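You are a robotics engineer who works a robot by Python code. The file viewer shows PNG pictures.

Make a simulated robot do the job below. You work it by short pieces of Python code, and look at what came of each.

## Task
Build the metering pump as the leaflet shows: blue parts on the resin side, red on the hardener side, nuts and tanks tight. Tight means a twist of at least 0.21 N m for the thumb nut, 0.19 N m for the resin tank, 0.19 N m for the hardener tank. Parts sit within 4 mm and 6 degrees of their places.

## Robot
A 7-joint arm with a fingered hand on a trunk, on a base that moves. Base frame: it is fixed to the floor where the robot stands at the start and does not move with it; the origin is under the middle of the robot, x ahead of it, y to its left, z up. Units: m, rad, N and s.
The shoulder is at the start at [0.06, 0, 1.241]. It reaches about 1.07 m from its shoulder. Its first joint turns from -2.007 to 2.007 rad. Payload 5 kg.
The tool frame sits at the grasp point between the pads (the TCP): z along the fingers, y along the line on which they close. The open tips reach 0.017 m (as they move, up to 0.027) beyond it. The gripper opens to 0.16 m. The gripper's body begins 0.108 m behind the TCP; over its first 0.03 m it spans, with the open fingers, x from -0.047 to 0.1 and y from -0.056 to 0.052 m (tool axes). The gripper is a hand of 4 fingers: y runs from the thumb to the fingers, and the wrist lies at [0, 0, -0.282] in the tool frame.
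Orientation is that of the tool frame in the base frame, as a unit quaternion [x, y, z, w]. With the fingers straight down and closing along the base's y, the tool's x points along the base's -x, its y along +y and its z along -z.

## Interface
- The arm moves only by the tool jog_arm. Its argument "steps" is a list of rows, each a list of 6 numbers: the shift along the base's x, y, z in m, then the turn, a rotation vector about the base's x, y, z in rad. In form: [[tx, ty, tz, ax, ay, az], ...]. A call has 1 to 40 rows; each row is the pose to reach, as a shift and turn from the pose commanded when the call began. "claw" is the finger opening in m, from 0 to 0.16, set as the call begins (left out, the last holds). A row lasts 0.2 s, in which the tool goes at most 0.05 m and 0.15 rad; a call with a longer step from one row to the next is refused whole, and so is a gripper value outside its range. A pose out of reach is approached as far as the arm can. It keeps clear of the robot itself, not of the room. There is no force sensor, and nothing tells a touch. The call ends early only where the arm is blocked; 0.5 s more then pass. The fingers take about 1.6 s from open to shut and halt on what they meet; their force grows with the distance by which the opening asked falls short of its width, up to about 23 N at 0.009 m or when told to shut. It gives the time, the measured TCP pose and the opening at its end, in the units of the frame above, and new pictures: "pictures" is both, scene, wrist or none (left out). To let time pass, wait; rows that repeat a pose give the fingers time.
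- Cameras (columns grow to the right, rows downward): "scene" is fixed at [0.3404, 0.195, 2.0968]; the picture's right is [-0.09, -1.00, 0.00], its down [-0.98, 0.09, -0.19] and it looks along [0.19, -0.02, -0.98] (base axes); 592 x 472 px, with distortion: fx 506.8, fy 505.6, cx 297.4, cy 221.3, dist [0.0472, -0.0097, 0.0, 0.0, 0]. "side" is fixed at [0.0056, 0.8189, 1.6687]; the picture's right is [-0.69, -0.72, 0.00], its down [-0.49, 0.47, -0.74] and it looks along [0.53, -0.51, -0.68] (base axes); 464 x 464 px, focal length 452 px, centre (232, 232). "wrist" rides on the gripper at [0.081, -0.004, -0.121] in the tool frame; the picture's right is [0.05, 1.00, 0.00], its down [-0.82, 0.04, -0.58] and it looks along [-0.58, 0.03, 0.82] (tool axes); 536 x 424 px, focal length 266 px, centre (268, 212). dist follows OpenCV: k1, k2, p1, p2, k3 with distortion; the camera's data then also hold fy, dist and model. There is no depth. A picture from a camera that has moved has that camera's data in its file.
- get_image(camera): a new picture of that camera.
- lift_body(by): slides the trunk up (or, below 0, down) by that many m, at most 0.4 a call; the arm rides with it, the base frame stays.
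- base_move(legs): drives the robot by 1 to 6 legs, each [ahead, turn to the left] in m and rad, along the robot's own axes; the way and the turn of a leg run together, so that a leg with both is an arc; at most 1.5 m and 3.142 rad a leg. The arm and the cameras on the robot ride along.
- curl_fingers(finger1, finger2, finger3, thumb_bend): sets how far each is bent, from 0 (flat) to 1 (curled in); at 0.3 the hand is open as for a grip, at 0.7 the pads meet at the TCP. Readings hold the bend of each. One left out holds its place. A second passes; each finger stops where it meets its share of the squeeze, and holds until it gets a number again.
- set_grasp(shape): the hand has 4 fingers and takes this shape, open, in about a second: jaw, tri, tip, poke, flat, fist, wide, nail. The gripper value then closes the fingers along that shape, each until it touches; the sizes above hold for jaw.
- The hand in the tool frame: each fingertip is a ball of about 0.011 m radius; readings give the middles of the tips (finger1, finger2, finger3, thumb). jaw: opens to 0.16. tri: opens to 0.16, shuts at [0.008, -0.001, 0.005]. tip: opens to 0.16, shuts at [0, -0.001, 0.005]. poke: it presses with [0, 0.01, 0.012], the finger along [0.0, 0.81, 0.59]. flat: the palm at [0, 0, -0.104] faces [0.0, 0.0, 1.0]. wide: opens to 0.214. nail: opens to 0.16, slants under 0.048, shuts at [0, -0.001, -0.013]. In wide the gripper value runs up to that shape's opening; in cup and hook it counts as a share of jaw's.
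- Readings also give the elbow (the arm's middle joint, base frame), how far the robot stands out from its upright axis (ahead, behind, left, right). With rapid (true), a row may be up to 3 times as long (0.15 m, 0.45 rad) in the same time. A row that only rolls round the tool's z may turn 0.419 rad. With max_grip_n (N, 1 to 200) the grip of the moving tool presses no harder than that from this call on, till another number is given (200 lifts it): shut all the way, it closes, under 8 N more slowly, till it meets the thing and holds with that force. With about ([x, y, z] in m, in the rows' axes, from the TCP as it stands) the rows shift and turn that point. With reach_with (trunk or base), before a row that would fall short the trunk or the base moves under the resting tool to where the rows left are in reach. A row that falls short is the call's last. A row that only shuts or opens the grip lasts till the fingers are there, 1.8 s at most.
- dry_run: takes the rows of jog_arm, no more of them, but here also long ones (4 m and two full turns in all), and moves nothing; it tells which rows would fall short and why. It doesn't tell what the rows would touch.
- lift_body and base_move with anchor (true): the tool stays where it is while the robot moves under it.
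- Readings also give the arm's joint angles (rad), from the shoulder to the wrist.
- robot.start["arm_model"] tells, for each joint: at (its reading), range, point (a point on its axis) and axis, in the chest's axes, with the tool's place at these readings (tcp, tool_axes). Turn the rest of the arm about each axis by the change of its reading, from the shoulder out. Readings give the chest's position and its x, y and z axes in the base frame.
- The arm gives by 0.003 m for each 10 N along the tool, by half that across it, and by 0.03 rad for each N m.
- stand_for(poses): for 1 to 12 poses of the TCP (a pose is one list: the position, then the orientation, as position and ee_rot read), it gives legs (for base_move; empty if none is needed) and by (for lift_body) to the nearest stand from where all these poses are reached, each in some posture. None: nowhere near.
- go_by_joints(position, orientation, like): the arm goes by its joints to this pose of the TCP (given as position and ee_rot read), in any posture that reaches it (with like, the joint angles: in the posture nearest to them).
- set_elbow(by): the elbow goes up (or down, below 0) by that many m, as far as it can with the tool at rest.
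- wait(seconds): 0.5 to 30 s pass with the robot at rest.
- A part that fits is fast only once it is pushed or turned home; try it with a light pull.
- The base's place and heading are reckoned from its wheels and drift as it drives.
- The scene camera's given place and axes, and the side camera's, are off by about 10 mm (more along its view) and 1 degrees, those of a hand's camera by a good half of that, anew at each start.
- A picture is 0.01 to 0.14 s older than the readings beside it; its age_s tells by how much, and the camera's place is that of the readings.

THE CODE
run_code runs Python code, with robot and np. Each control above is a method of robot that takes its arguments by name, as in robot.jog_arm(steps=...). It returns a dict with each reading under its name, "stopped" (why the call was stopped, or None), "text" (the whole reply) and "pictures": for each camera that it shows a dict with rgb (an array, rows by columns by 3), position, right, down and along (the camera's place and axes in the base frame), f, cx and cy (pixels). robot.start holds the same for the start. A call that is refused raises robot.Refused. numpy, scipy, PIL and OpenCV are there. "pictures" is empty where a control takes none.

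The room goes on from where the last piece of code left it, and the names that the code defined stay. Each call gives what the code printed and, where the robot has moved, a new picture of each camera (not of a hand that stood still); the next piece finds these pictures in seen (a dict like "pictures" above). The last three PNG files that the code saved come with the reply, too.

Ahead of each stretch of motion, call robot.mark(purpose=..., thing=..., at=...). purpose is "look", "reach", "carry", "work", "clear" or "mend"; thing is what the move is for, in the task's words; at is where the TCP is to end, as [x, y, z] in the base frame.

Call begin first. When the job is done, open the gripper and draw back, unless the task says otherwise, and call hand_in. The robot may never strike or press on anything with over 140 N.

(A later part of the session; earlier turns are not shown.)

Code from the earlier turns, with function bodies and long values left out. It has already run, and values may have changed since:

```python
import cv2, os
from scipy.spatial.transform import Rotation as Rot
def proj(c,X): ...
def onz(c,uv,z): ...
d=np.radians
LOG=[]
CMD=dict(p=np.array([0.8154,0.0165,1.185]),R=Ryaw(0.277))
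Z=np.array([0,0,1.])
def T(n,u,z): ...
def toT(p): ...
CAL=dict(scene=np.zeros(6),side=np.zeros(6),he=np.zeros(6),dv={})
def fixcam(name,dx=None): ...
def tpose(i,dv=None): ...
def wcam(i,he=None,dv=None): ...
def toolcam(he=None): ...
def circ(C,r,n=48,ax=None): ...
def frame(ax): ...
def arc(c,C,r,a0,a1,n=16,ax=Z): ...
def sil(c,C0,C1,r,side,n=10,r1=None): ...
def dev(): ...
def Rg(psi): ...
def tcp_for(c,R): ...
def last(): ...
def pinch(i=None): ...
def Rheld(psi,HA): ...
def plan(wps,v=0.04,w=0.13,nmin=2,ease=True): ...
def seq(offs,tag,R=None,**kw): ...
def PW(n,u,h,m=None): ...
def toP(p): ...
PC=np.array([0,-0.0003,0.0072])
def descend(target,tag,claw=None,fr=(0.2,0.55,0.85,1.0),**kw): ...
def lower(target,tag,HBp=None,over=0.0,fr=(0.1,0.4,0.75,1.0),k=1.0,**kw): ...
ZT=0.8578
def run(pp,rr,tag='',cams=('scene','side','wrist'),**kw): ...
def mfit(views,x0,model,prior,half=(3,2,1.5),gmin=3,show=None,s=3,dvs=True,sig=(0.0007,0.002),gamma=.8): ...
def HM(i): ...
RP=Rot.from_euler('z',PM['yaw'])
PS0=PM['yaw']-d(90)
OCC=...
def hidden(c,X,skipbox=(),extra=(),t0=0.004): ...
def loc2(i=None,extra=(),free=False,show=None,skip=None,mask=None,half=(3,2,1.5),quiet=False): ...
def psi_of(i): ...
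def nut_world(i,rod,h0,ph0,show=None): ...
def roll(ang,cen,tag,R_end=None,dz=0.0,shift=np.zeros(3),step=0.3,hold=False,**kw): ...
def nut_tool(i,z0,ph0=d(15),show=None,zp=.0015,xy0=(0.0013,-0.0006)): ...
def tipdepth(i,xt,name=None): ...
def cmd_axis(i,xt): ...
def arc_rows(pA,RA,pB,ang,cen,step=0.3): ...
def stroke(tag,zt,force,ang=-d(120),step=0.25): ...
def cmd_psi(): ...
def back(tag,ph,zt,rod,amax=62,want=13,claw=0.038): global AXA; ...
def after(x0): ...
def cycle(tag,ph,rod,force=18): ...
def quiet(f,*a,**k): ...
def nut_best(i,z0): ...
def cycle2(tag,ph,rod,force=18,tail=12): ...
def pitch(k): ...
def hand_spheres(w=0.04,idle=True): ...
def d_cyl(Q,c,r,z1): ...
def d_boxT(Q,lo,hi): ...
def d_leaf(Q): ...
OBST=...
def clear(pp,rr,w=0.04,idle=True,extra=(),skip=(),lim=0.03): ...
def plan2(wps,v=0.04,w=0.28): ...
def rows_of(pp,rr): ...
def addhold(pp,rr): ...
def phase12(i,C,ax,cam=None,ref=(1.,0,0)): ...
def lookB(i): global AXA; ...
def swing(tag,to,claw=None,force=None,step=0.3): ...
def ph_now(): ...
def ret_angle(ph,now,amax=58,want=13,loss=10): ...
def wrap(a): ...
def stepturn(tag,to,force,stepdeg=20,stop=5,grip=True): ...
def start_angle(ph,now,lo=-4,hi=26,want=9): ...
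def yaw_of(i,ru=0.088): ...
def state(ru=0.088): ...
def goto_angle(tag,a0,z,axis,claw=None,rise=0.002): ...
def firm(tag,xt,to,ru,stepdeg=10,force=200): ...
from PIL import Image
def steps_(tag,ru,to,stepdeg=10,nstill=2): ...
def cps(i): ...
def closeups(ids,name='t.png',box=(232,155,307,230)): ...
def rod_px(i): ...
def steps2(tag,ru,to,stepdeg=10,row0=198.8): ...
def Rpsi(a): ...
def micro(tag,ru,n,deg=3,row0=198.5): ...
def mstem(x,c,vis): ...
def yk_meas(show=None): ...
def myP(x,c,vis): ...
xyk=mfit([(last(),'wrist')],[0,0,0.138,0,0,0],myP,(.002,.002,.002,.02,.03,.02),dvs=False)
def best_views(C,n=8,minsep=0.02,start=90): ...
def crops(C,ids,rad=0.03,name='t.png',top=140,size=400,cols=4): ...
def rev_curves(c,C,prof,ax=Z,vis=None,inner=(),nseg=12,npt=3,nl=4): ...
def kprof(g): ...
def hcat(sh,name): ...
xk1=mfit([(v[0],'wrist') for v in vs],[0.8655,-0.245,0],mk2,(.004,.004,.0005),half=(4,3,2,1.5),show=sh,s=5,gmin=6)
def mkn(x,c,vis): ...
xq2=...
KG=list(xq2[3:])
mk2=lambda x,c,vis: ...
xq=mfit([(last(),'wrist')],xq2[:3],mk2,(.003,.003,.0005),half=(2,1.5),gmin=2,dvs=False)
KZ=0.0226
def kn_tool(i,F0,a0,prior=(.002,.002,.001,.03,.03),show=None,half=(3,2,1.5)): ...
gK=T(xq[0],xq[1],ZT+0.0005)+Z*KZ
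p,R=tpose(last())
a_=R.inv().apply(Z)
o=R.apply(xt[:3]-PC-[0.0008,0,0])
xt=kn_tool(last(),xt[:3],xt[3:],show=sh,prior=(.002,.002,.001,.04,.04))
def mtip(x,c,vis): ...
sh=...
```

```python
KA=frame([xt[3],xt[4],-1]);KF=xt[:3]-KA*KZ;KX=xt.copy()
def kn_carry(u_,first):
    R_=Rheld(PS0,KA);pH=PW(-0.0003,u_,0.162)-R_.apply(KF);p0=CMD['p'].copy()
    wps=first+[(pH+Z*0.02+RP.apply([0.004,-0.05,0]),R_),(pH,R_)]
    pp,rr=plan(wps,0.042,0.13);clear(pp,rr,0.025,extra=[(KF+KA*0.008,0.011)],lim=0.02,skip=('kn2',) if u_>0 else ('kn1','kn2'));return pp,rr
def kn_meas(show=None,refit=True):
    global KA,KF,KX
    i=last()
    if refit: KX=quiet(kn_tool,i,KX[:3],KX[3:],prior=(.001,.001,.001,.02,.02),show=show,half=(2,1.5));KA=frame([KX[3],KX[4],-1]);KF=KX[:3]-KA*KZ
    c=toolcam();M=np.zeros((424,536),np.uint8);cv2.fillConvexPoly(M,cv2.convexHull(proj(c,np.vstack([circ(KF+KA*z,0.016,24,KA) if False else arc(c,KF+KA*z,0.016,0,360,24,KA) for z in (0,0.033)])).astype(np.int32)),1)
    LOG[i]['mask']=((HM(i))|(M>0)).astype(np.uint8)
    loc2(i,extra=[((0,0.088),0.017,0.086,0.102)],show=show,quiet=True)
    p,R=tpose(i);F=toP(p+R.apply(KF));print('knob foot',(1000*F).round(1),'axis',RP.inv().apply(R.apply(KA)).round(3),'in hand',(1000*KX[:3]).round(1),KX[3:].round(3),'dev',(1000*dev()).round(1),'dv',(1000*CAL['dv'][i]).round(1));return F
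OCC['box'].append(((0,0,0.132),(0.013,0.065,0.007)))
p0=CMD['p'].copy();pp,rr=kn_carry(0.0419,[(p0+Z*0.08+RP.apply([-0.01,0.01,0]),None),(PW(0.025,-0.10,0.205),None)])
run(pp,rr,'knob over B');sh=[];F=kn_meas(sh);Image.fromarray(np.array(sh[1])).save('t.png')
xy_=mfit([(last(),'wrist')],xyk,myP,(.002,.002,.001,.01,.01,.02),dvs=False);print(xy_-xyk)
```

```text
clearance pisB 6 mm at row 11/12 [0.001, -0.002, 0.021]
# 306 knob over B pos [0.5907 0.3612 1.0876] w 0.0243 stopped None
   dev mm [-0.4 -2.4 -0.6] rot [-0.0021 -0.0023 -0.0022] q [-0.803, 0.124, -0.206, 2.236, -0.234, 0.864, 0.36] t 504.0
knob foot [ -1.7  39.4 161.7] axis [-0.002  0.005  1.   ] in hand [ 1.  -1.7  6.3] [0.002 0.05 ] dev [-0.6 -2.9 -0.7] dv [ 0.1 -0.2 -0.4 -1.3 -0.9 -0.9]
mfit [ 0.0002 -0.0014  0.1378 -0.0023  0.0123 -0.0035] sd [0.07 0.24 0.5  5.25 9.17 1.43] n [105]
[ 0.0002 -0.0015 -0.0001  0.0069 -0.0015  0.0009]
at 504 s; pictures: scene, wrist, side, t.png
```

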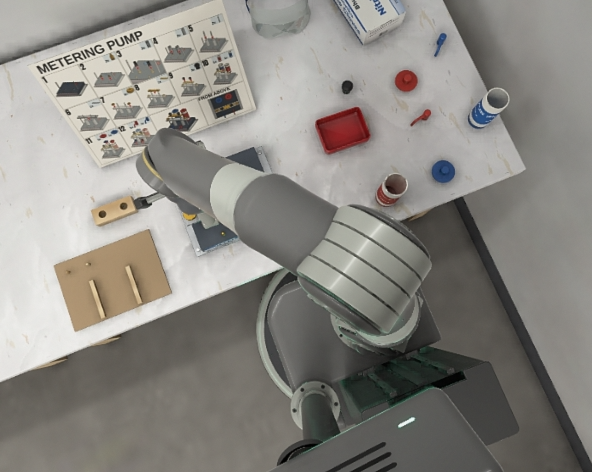

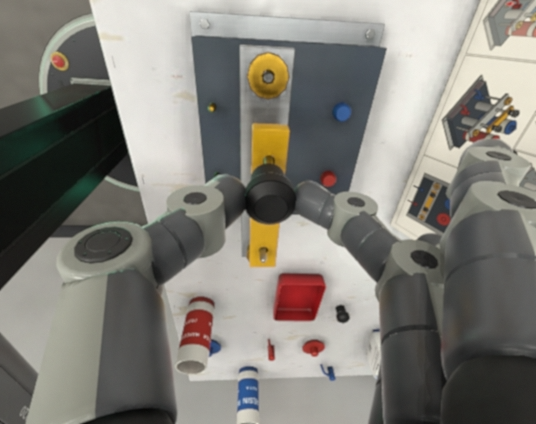

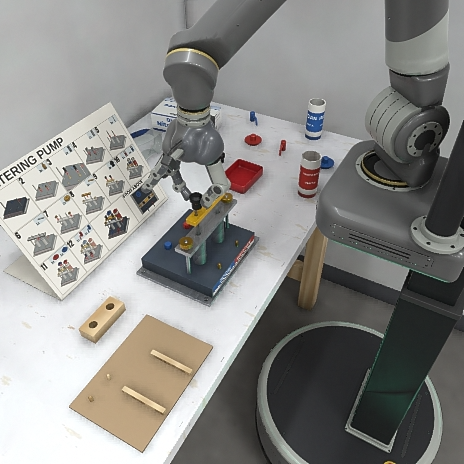

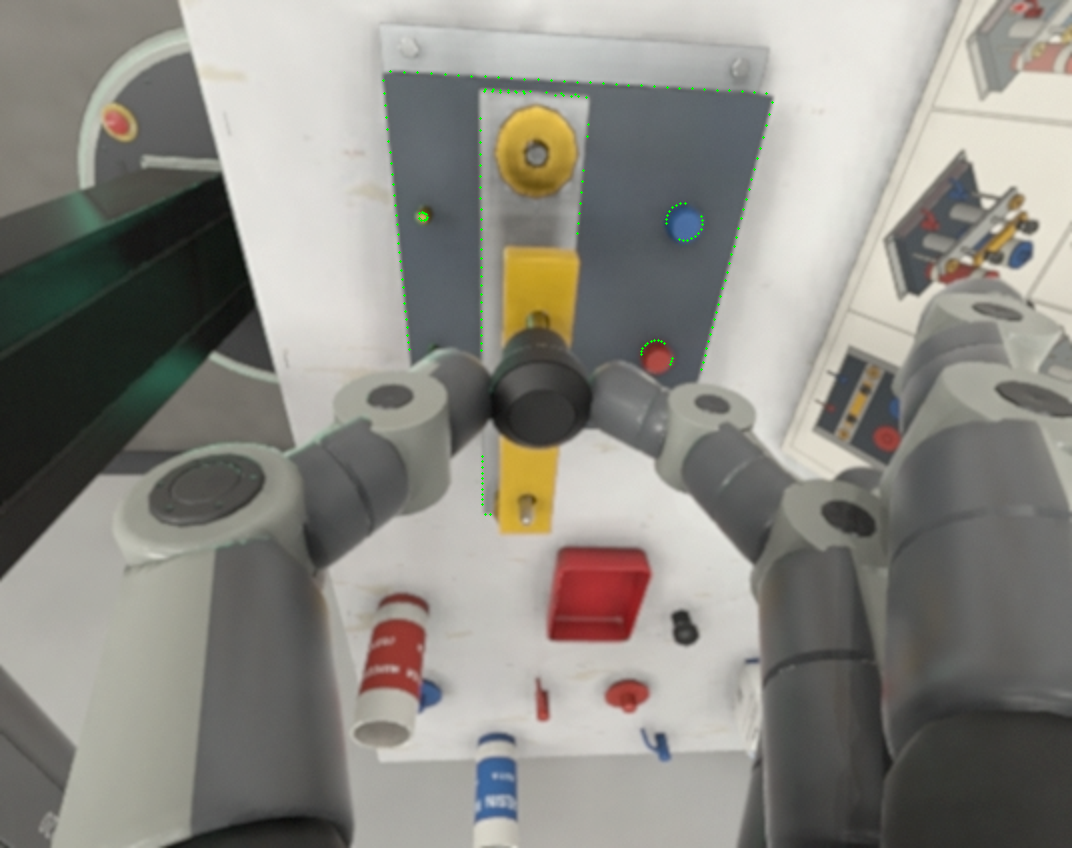

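```python
SB=np.array([-0.0002,0.0414])
lower(PW(*SB,0.1565),'knob near',KF,fr=(0.3,0.8,1.0),k=0.6);F=kn_meas()
if np.linalg.norm(F[:2]-SB)<0.0015:
    lower(PW(*SB,0.146),'knob on',KF,fr=(0.12,0.4,0.7,1.0),k=0.6);F=kn_meas()
    xy_=mfit([(last(),'wrist')],xyk,myP,(.002,.002,.003,.05,.01,.02),dvs=False)
def look(name='w.png',box=(200,100,340,290),s=6):
    a=LOG[-1]['pics']['wrist']['rgb'][box[1]:box[3],box[0]:box[2]];Image.fromarray(a).resize((a.shape[1]*s,a.shape[0]*s),Image.BICUBIC).save(name)
def sidelook(C,rad=40,name='s.png',ids=None,s=10,cam='side'):
    u_,v_=proj(fixcam(cam),C).astype(int);ids=[last()] if ids is None else ids
    Image.fromarray(np.hstack([np.array(Image.fromarray(LOG[j]['pics'][cam]['rgb'][v_-rad:v_+rad,u_-rad:u_+rad]).resize((2*rad*s,2*rad*s),Image.BICUBIC)) for j in ids])).save(name)
look();sidelook(PW(0,0.02,0.14))
```

```text
# 307 knob near pos [0.5939 0.3635 1.0828] w 0.0243 stopped None
   dev mm [ 2.  -1.2 -0.2] rot [ 0.0011 -0.0047 -0.0022] q [-0.801, 0.14, -0.204, 2.234, -0.223, 0.845, 0.36] t 505.0
knob foot [  1.2  41.6 156.4] axis [-0.003  0.003  1.   ] in hand [ 1.1 -1.7  6.1] [0.001 0.05 ] dev [ 0.6 -1.3 -1. ] dv [-1.   0.2 -0.4 -2.1 -0.5 -1.2]
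# 308 knob on pos [0.5918 0.3651 1.0708] w 0.0243 stopped None
   dev mm [ 0.7  1.6 -1.7] rot [-0.0005 -0.0035 -0.0022] q [-0.798, 0.159, -0.201, 2.244, -0.208, 0.812, 0.367] t 506.3
knob foot [  0.1  41.9 145.6] axis [0.001 0.002 1.   ] in hand [ 1.  -1.7  6.2] [0.    0.054] dev [ 0.5 -0.1 -1.2] dv [-0.  -1.4  0.2 -0.7 -0.6 -1.1]
mfit [-0.     -0.0009  0.1403  0.0243  0.0115 -0.0041] sd [0.08 0.34 0.65 6.16 8.61 1.76] n [108]
at 506 s; pictures: scene, wrist, side, w.png, s.png
```

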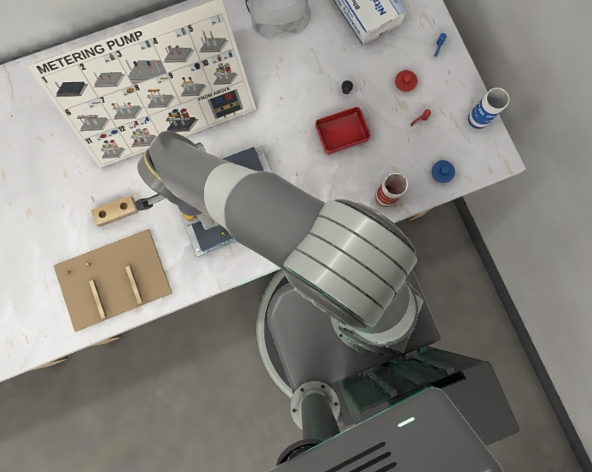

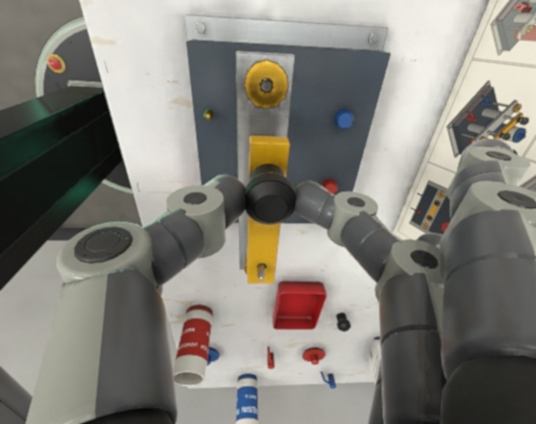

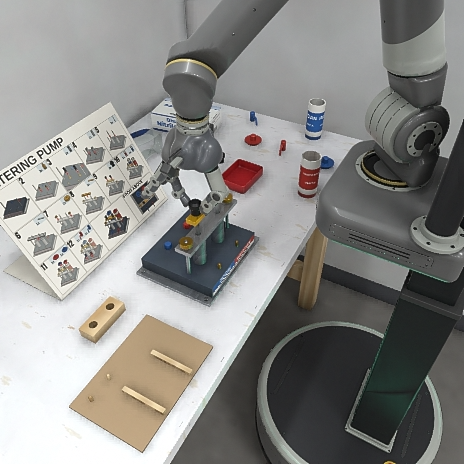

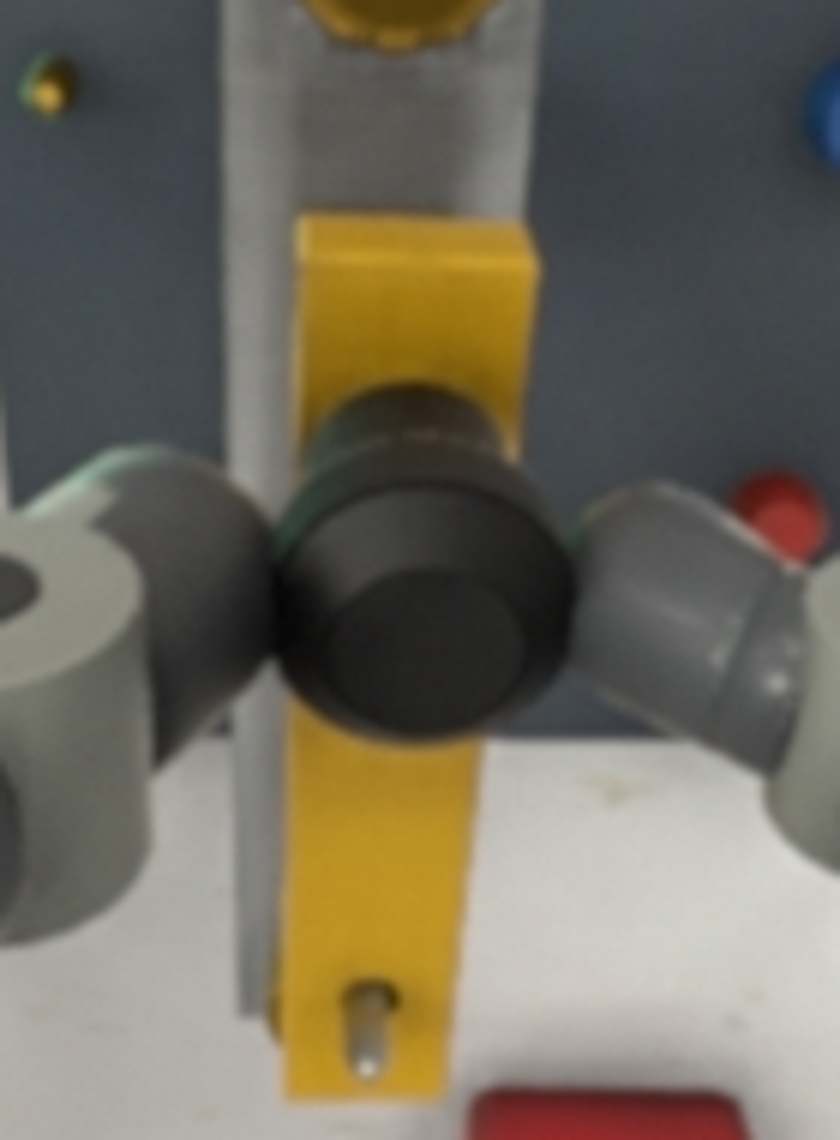

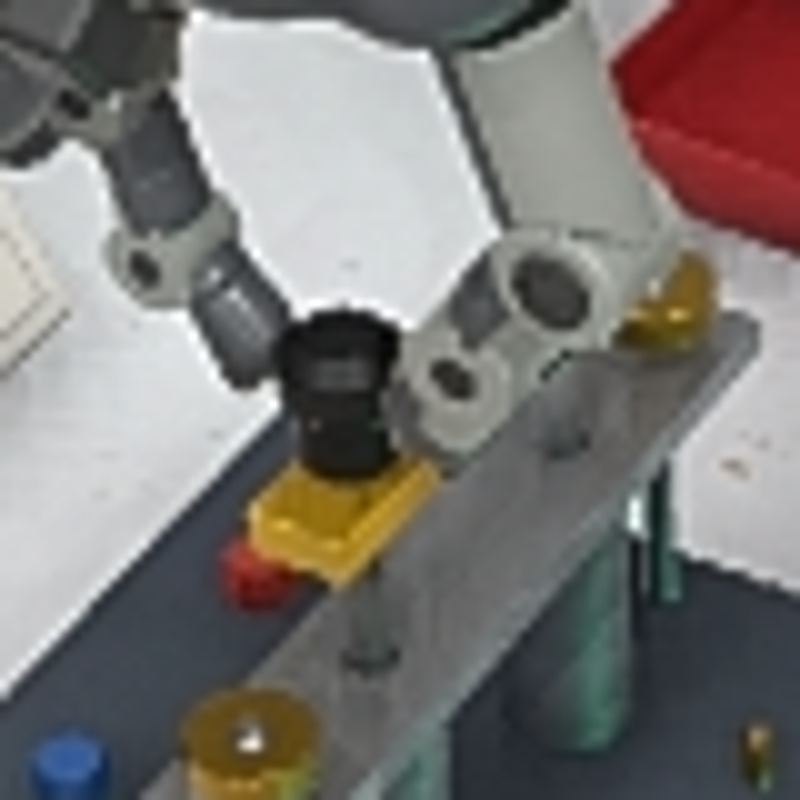

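```python
def yoke_now(u0=-0.0012,x0=None,show=None):
    x0=[0,u0,0.138,0,0,-0.004] if x0 is None else x0
    x=quiet(mfit,[(last(),'wrist')],x0,myP,(.001,.0002,.004,.08,.005,.01),half=(5,3,2,1.5),dvs=False,show=show)
    print('   yoke n %.1f u %.1f: top at B %.1f, at R %.1f'%(1000*x[0],1000*x[1],1000*(x[2]+0.042*x[3]),1000*(x[2]-0.042*x[3])));return x
yk=yoke_now()
lower(PW(*SB,0.1375),'knob down',KF,fr=(0.3,0.7,1.0),k=0.4);F=kn_meas();sh=[];yk=yoke_now(x0=yk,show=sh);hcat(sh,'t.png')
look();sidelook(PW(0,0.02,0.14),ids=[last()-1,last()])
```

```text
yoke n -0.0 u -1.1: top at B 140.9, at R 139.0
# 309 knob down pos [0.592  0.3637 1.0664] w 0.0245 stopped None
   dev mm [0.7 0.9 2.2] rot [-0.0005 -0.0035 -0.0022] q [-0.853, 0.175, -0.264, 2.25, -0.178, 0.789, 0.351] t 507.0
knob foot [ -0.1  41.3 140.9] axis [ 0.006 -0.004  1.   ] in hand [ 0.9 -1.8  5.7] [-0.006  0.058] dev [ 0.5 -0.   1.8] dv [-0.5 -0.   0.  -1.  -0.7 -0.7]
   yoke n 0.1 u -1.0: top at B 140.6, at R 139.1
at 507 s; pictures: scene, wrist, side, t.png, w.png, s.png
```

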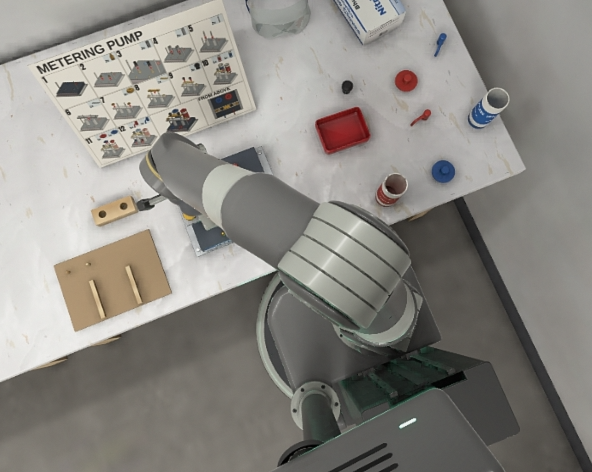

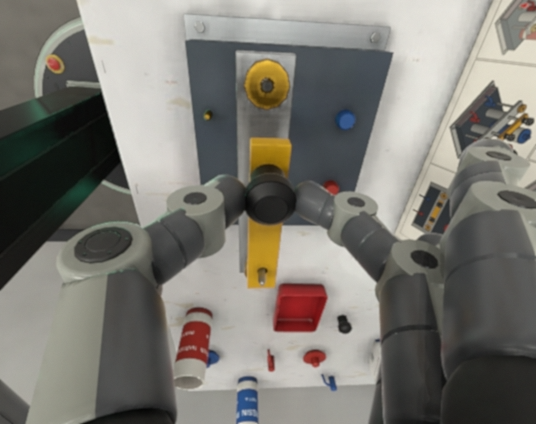

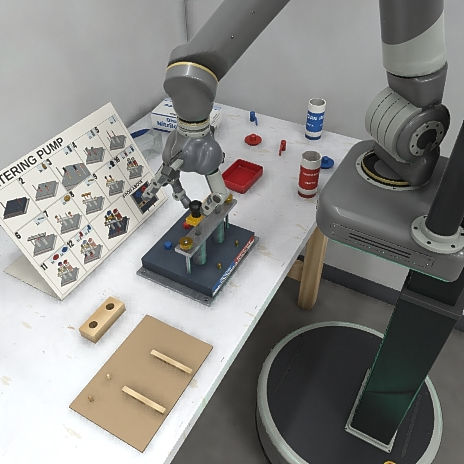

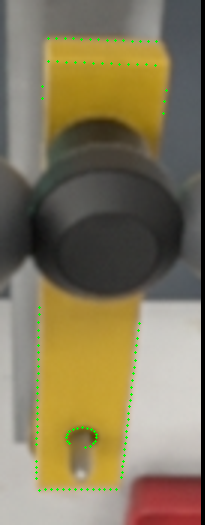

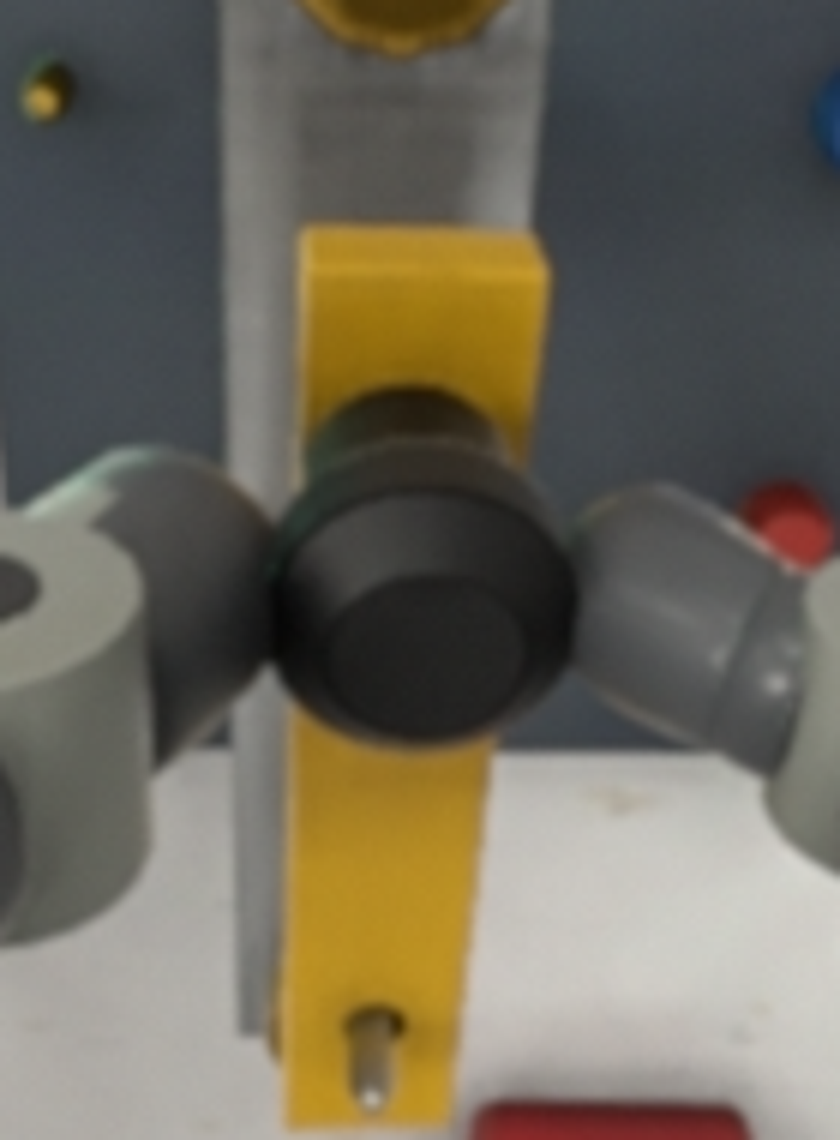

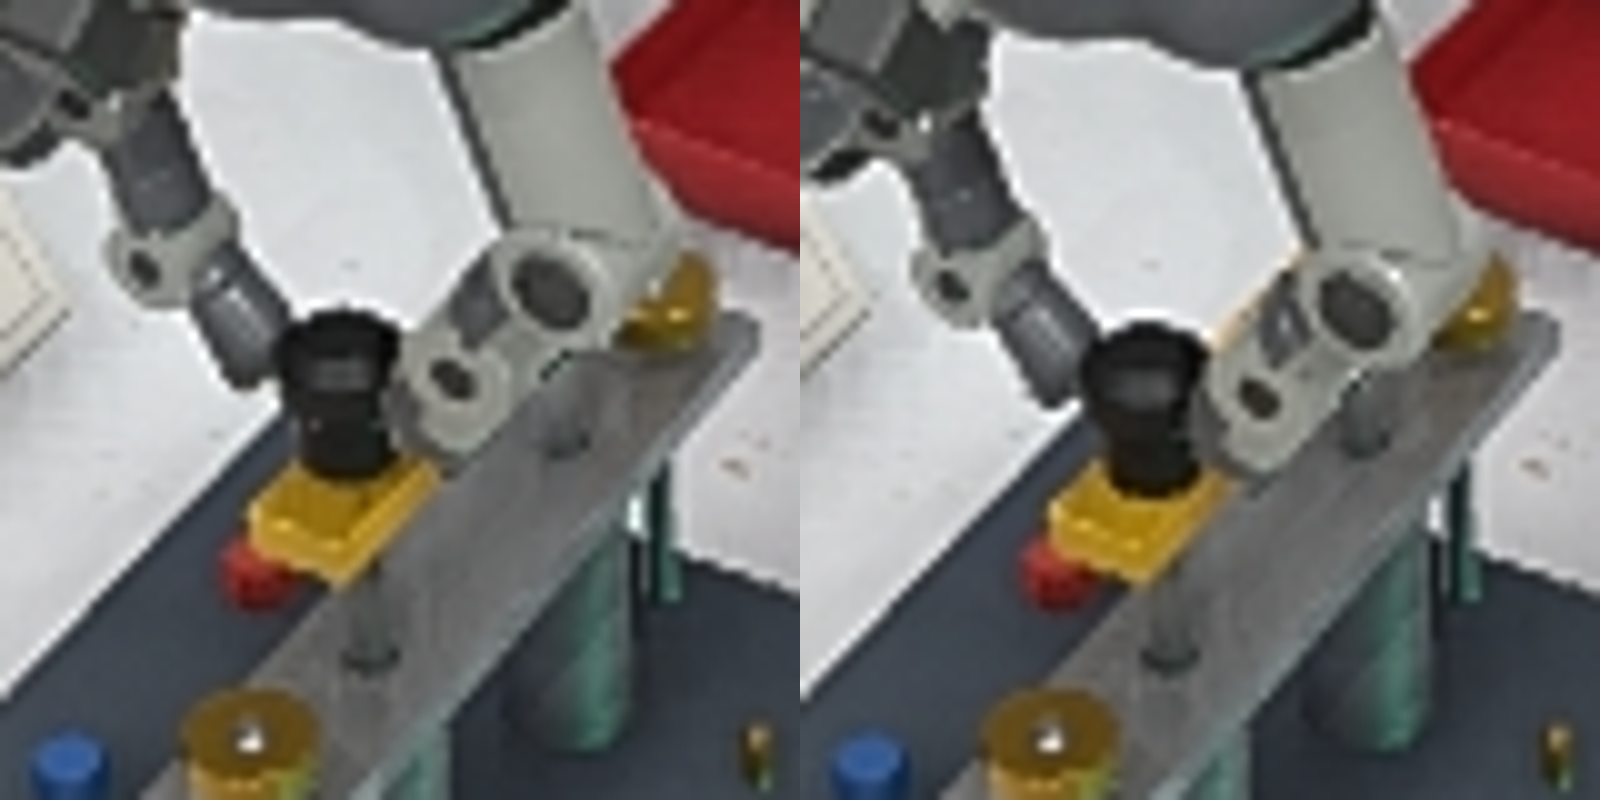

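```python
robot.mark(purpose='work',thing='first black knob: press it home',at=[float(v) for v in CMD['p']-Z*0.002])
seq([Z*0,Z*0,-Z*0.0015,-Z*0.0032,-Z*0.005],'knob press',max_grip_n=20);F=kn_meas();yk=yoke_now(x0=yk);print(LOG[-1]['r']['fingertips'])
look();sidelook(PW(0,0.02,0.14),ids=[last()-1,last()])
```

```text
# 310 knob press pos [0.5921 0.3647 1.0646] w 0.0256 stopped None
   dev mm [0.8 1.9 5.4] rot [ 0.0055 -0.0054 -0.0037] q [-0.852, 0.176, -0.264, 2.253, -0.173, 0.778, 0.351] t 508.3
knob foot [  0.1  41.  140.5] axis [ 0.007 -0.007  1.   ] in hand [ 0.7 -1.3  4.5] [-0.007  0.063] dev [ 0.3 -0.3  5.2] dv [-0.2 -1.5 -0.5 -2.6 -0.5 -0.8]
   yoke n -0.0 u -0.9: top at B 141.0, at R 139.4
[[0.0292, 0.1045, -0.0003], [-0.0001, 0.0206, 0.0058], [-0.03, 0.1028, 0.0017], [-0.0009, -0.0254, 0.0028]]
at 508 s; pictures: scene, wrist, side, w.png, s.png
```

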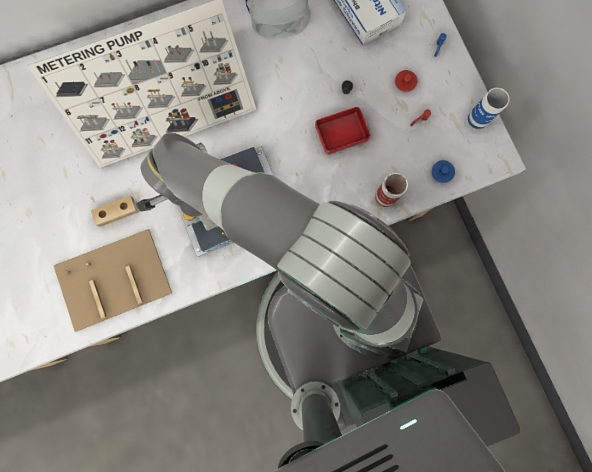

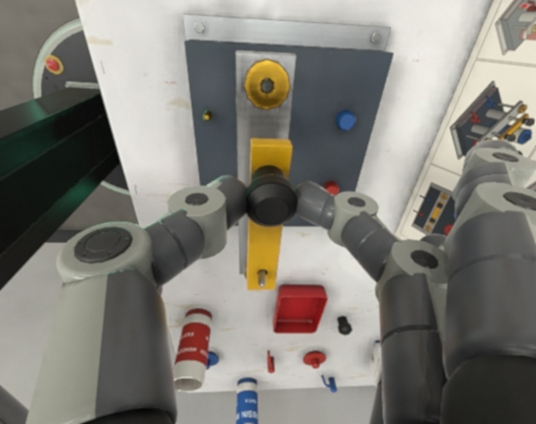

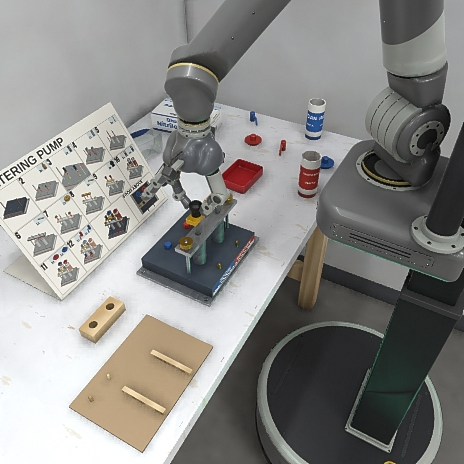

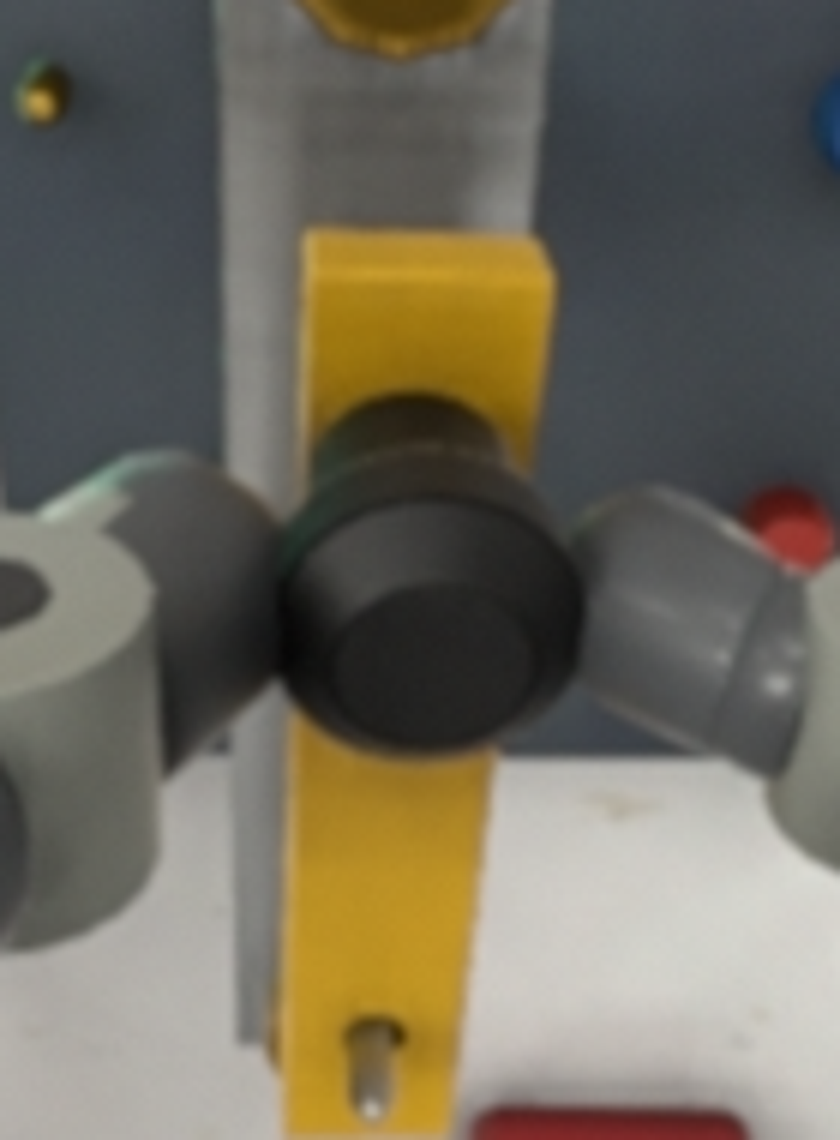

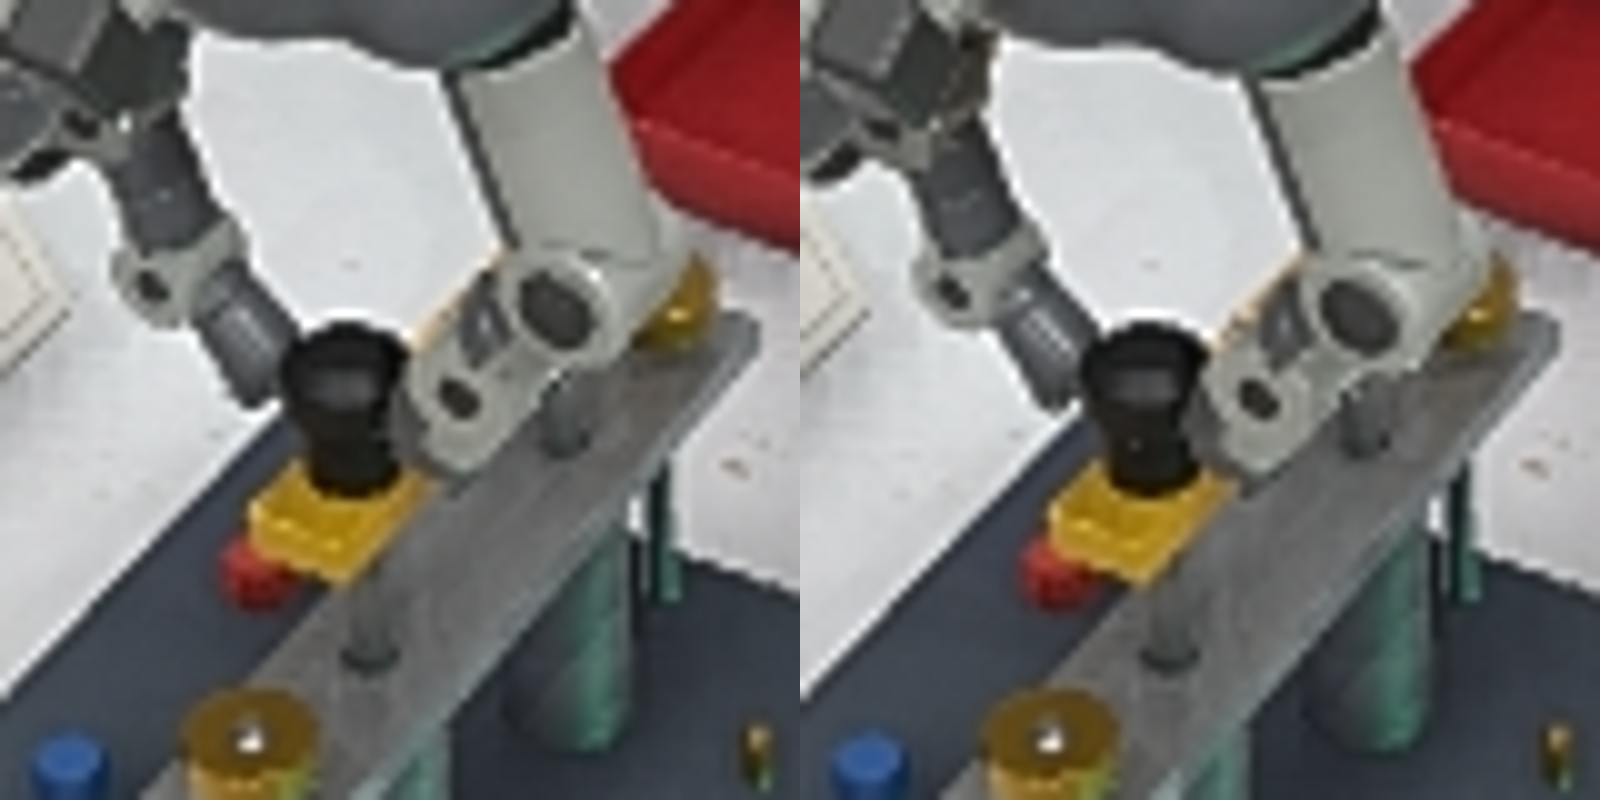

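```python
seq([Z*0.004,Z*0.008,Z*0.011],'knob pull');F=kn_meas();yk=yoke_now(x0=yk);print(LOG[-1]['r']['fingertips'])
look();sidelook(PW(0,0.02,0.14),ids=[last()-1,last()])
```

```text
# 311 knob pull pos [0.5926 0.3637 1.0685] w 0.025 stopped None
   dev mm [ 1.3  0.9 -1.7] rot [-0.0021 -0.0023 -0.0038] q [-0.852, 0.171, -0.264, 2.25, -0.183, 0.794, 0.349] t 509.1
knob foot [  0.6  41.  142.6] axis [ 0.014 -0.006  1.   ] in hand [ 1.1 -1.4  5.1] [-0.008  0.067] dev [ 1.1 -0.4 -3.1] dv [ 0.5 -0.8 -1.1 -1.4 -1.7 -0.6]
   yoke n 0.3 u -0.9: top at B 143.3, at R 139.9
[[0.0292, 0.1045, -0.0003], [-0.0001, 0.0206, 0.0058], [-0.03, 0.1028, 0.0017], [-0.0009, -0.0254, 0.0028]]
at 509 s; pictures: scene, wrist, side, w.png, s.png
```

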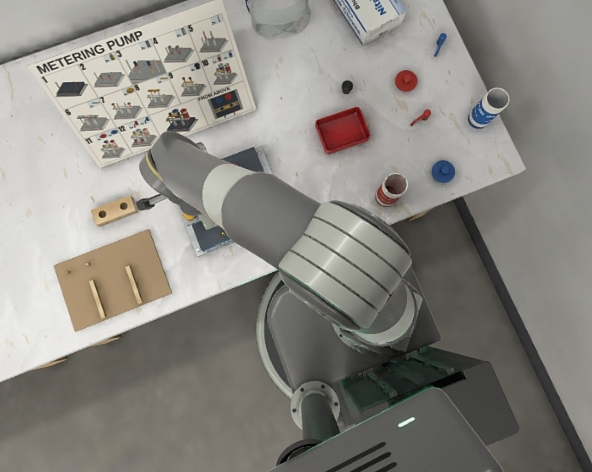

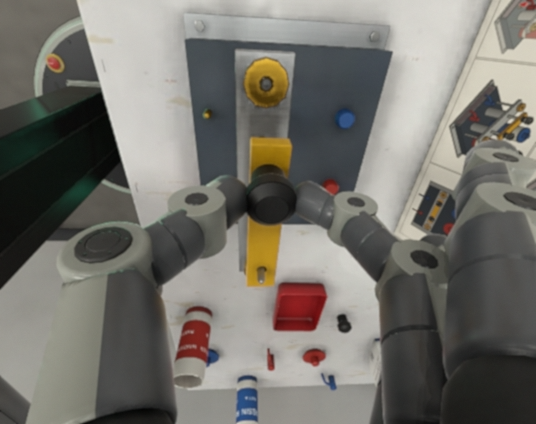

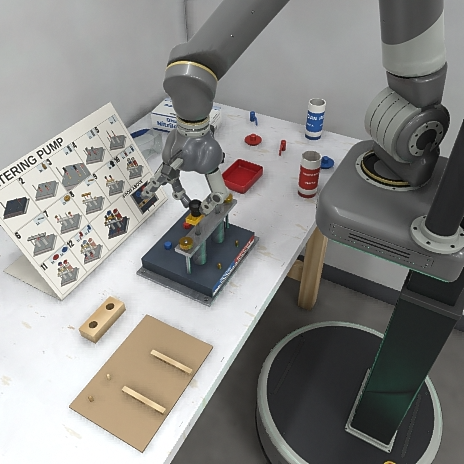

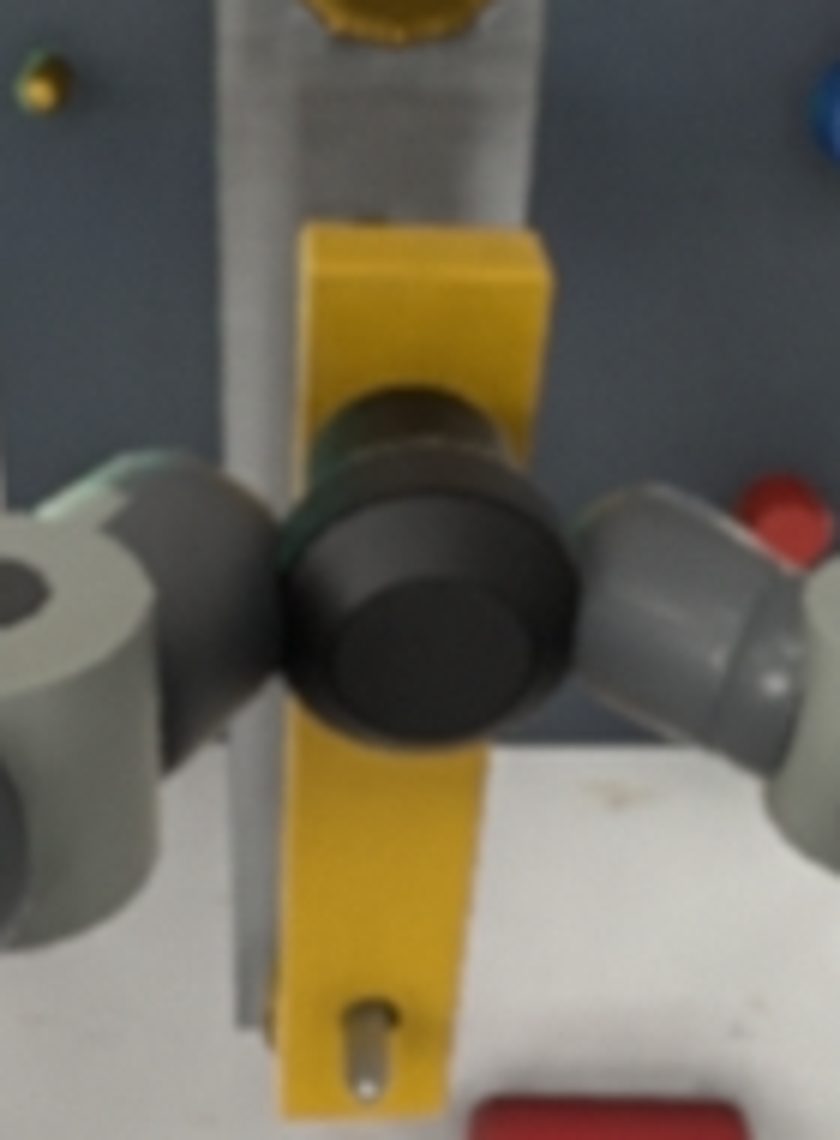

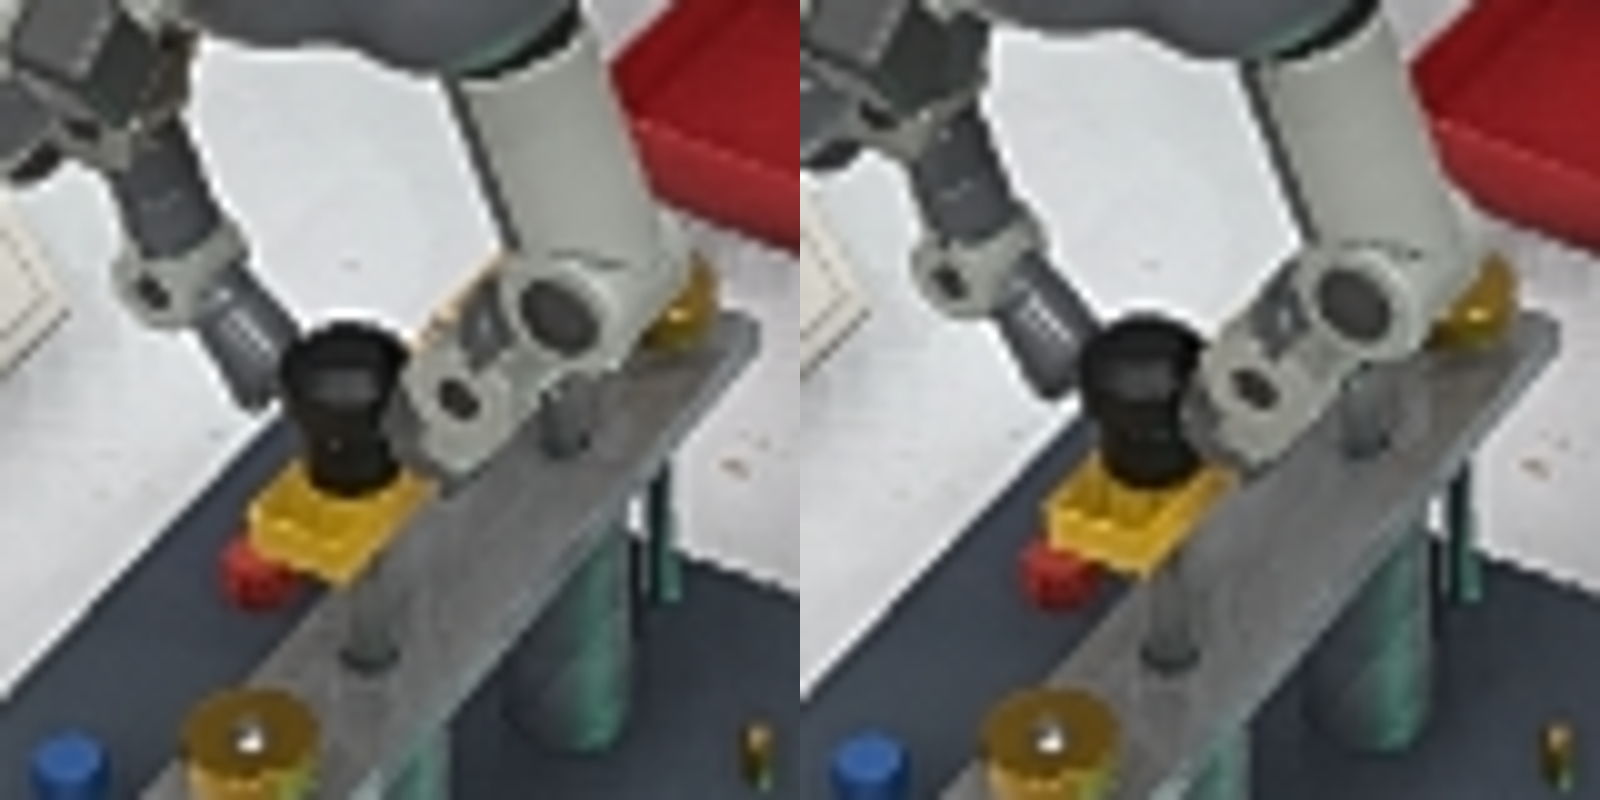

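```python
def cylobs(C,r,top): return lambda Q:np.hypot(np.maximum(np.linalg.norm((Q-C)[:,:2],axis=1)-r,0),np.maximum(Q[:,2]-top,0))
OBST['knB']=cylobs(PW(0,0.042,0),0.0143,PW(0,0,0.173)[2]);OBST.pop('kn2',None)
K1=T(xk1[0],xk1[1],ZT);gK=K1+Z*(KZ+0.0005)
for a in (-30,-15,0,15,30,45):
    R_=Rg(PS0+d(a));print(a);clear(np.array([tcp_for(gK,R_)]),Rot.concatenate([R_]),0.044,lim=0.05,skip=('kn1',))
c=wcam(302)
for uv in [(236,226),(338,228),(350,252),(322,334),(231,334)]: print(toT(onz(c,uv,0.884)).round(3))
```

```text
-30
  clearance gloves -11 mm at row 0/1 [-0.03, 0.125, -0.015]
  clearance tray 9 mm at row 0/1 [0.0, -0.044, -0.016]
-15
  clearance goggles 50 mm at row 0/1 [0.03, 0.125, -0.015]
  clearance gloves -9 mm at row 0/1 [-0.03, 0.125, -0.015]
  clearance tray 6 mm at row 0/1 [0.0, -0.044, -0.016]
0
  clearance gloves 21 mm at row 0/1 [-0.03, 0.095, 0.006]
  clearance tray 5 mm at row 0/1 [0.0, -0.044, -0.016]
15
  clearance goggles 49 mm at row 0/1 [-0.03, 0.125, -0.015]
  clearance gloves 47 mm at row 0/1 [-0.03, 0.095, 0.006]
  clearance tray 6 mm at row 0/1 [0.0, -0.044, -0.016]
30
  clearance tray 12 mm at row 0/1 [0.0, -0.034, 0.007]
45
  clearance tray 19 mm at row 0/1 [0.0, -0.034, 0.007]
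[ 0.72  -0.114  0.884]
[ 0.791 -0.115  0.884]
[ 0.805 -0.138  0.884]
[ 0.805 -0.251  0.884]
[ 0.715 -0.247  0.884]
at 509 s; pictures: none, as the robot has not moved
```

```python
seq([-Z*0.002,-Z*0.0045],'knob back down')
RK=Rg(PS0+d(35));hv=tcp_for(gK+Z*0.026,RK);p0=CMD['p'].copy();Ra=CMD['R']
robot.mark(purpose='reach',thing='second black knob',at=[float(v) for v in tcp_for(gK,RK)])
wps=[(p0+Z*0.028+RP.apply([0,-0.012,0]),None),(PW(0.02,-0.09,0.19),Rg(PS0+d(5))),(hv+Z*0.07+RP.apply([-0.03,0.05,0]),Rg(PS0+d(30))),(hv,RK)]
pp,rr=plan(wps,0.044,0.13);clear(pp,rr,0.044,lim=0.02)
pp=np.vstack([[p0]*2,pp]);rr=Rot.concatenate([Ra]*2+list(rr))
run(pp,rr,'knob1 hover',claw=0.044)
sh=[];xq=mfit([(last(),'wrist')],[xk1[0],xk1[1],0.0005],mk2,(.003,.003,.0005),half=(5,3,2,1.5),show=sh,s=5,gmin=2,dvs=False);hcat(sh,'t.png')
sidelook(PW(0,0.02,0.14),ids=[last()-1,last()])
```

```text
# 312 knob back down pos [0.5928 0.3632 1.0667] w 0.025 stopped None
   dev mm [1.5 0.4 1. ] rot [-0.0005 -0.0035 -0.0022] q [-0.85, 0.173, -0.262, 2.251, -0.18, 0.787, 0.349] t 509.7
  clearance knB 8 mm at row 0/15 [0.0, -0.034, 0.007]
  clearance kn1 8 mm at row 14/15 [0.0, -0.034, 0.007]
# 313 knob1 hover pos [0.8993 0.0109 0.9125] w 0.0448 stopped None
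   dev mm [ 1.1  0.4 -1.6] rot [ 0.0038  0.001  -0.0019] q [0.18, 0.799, -0.26, 1.73, 0.208, 0.742, -1.504] t 514.4
mfit [ 0.8628 -0.2439  0.0006] sd [0.14 0.14 0.35] n [68]
at 514 s; pictures: scene, wrist, side, t.png, s.png
```

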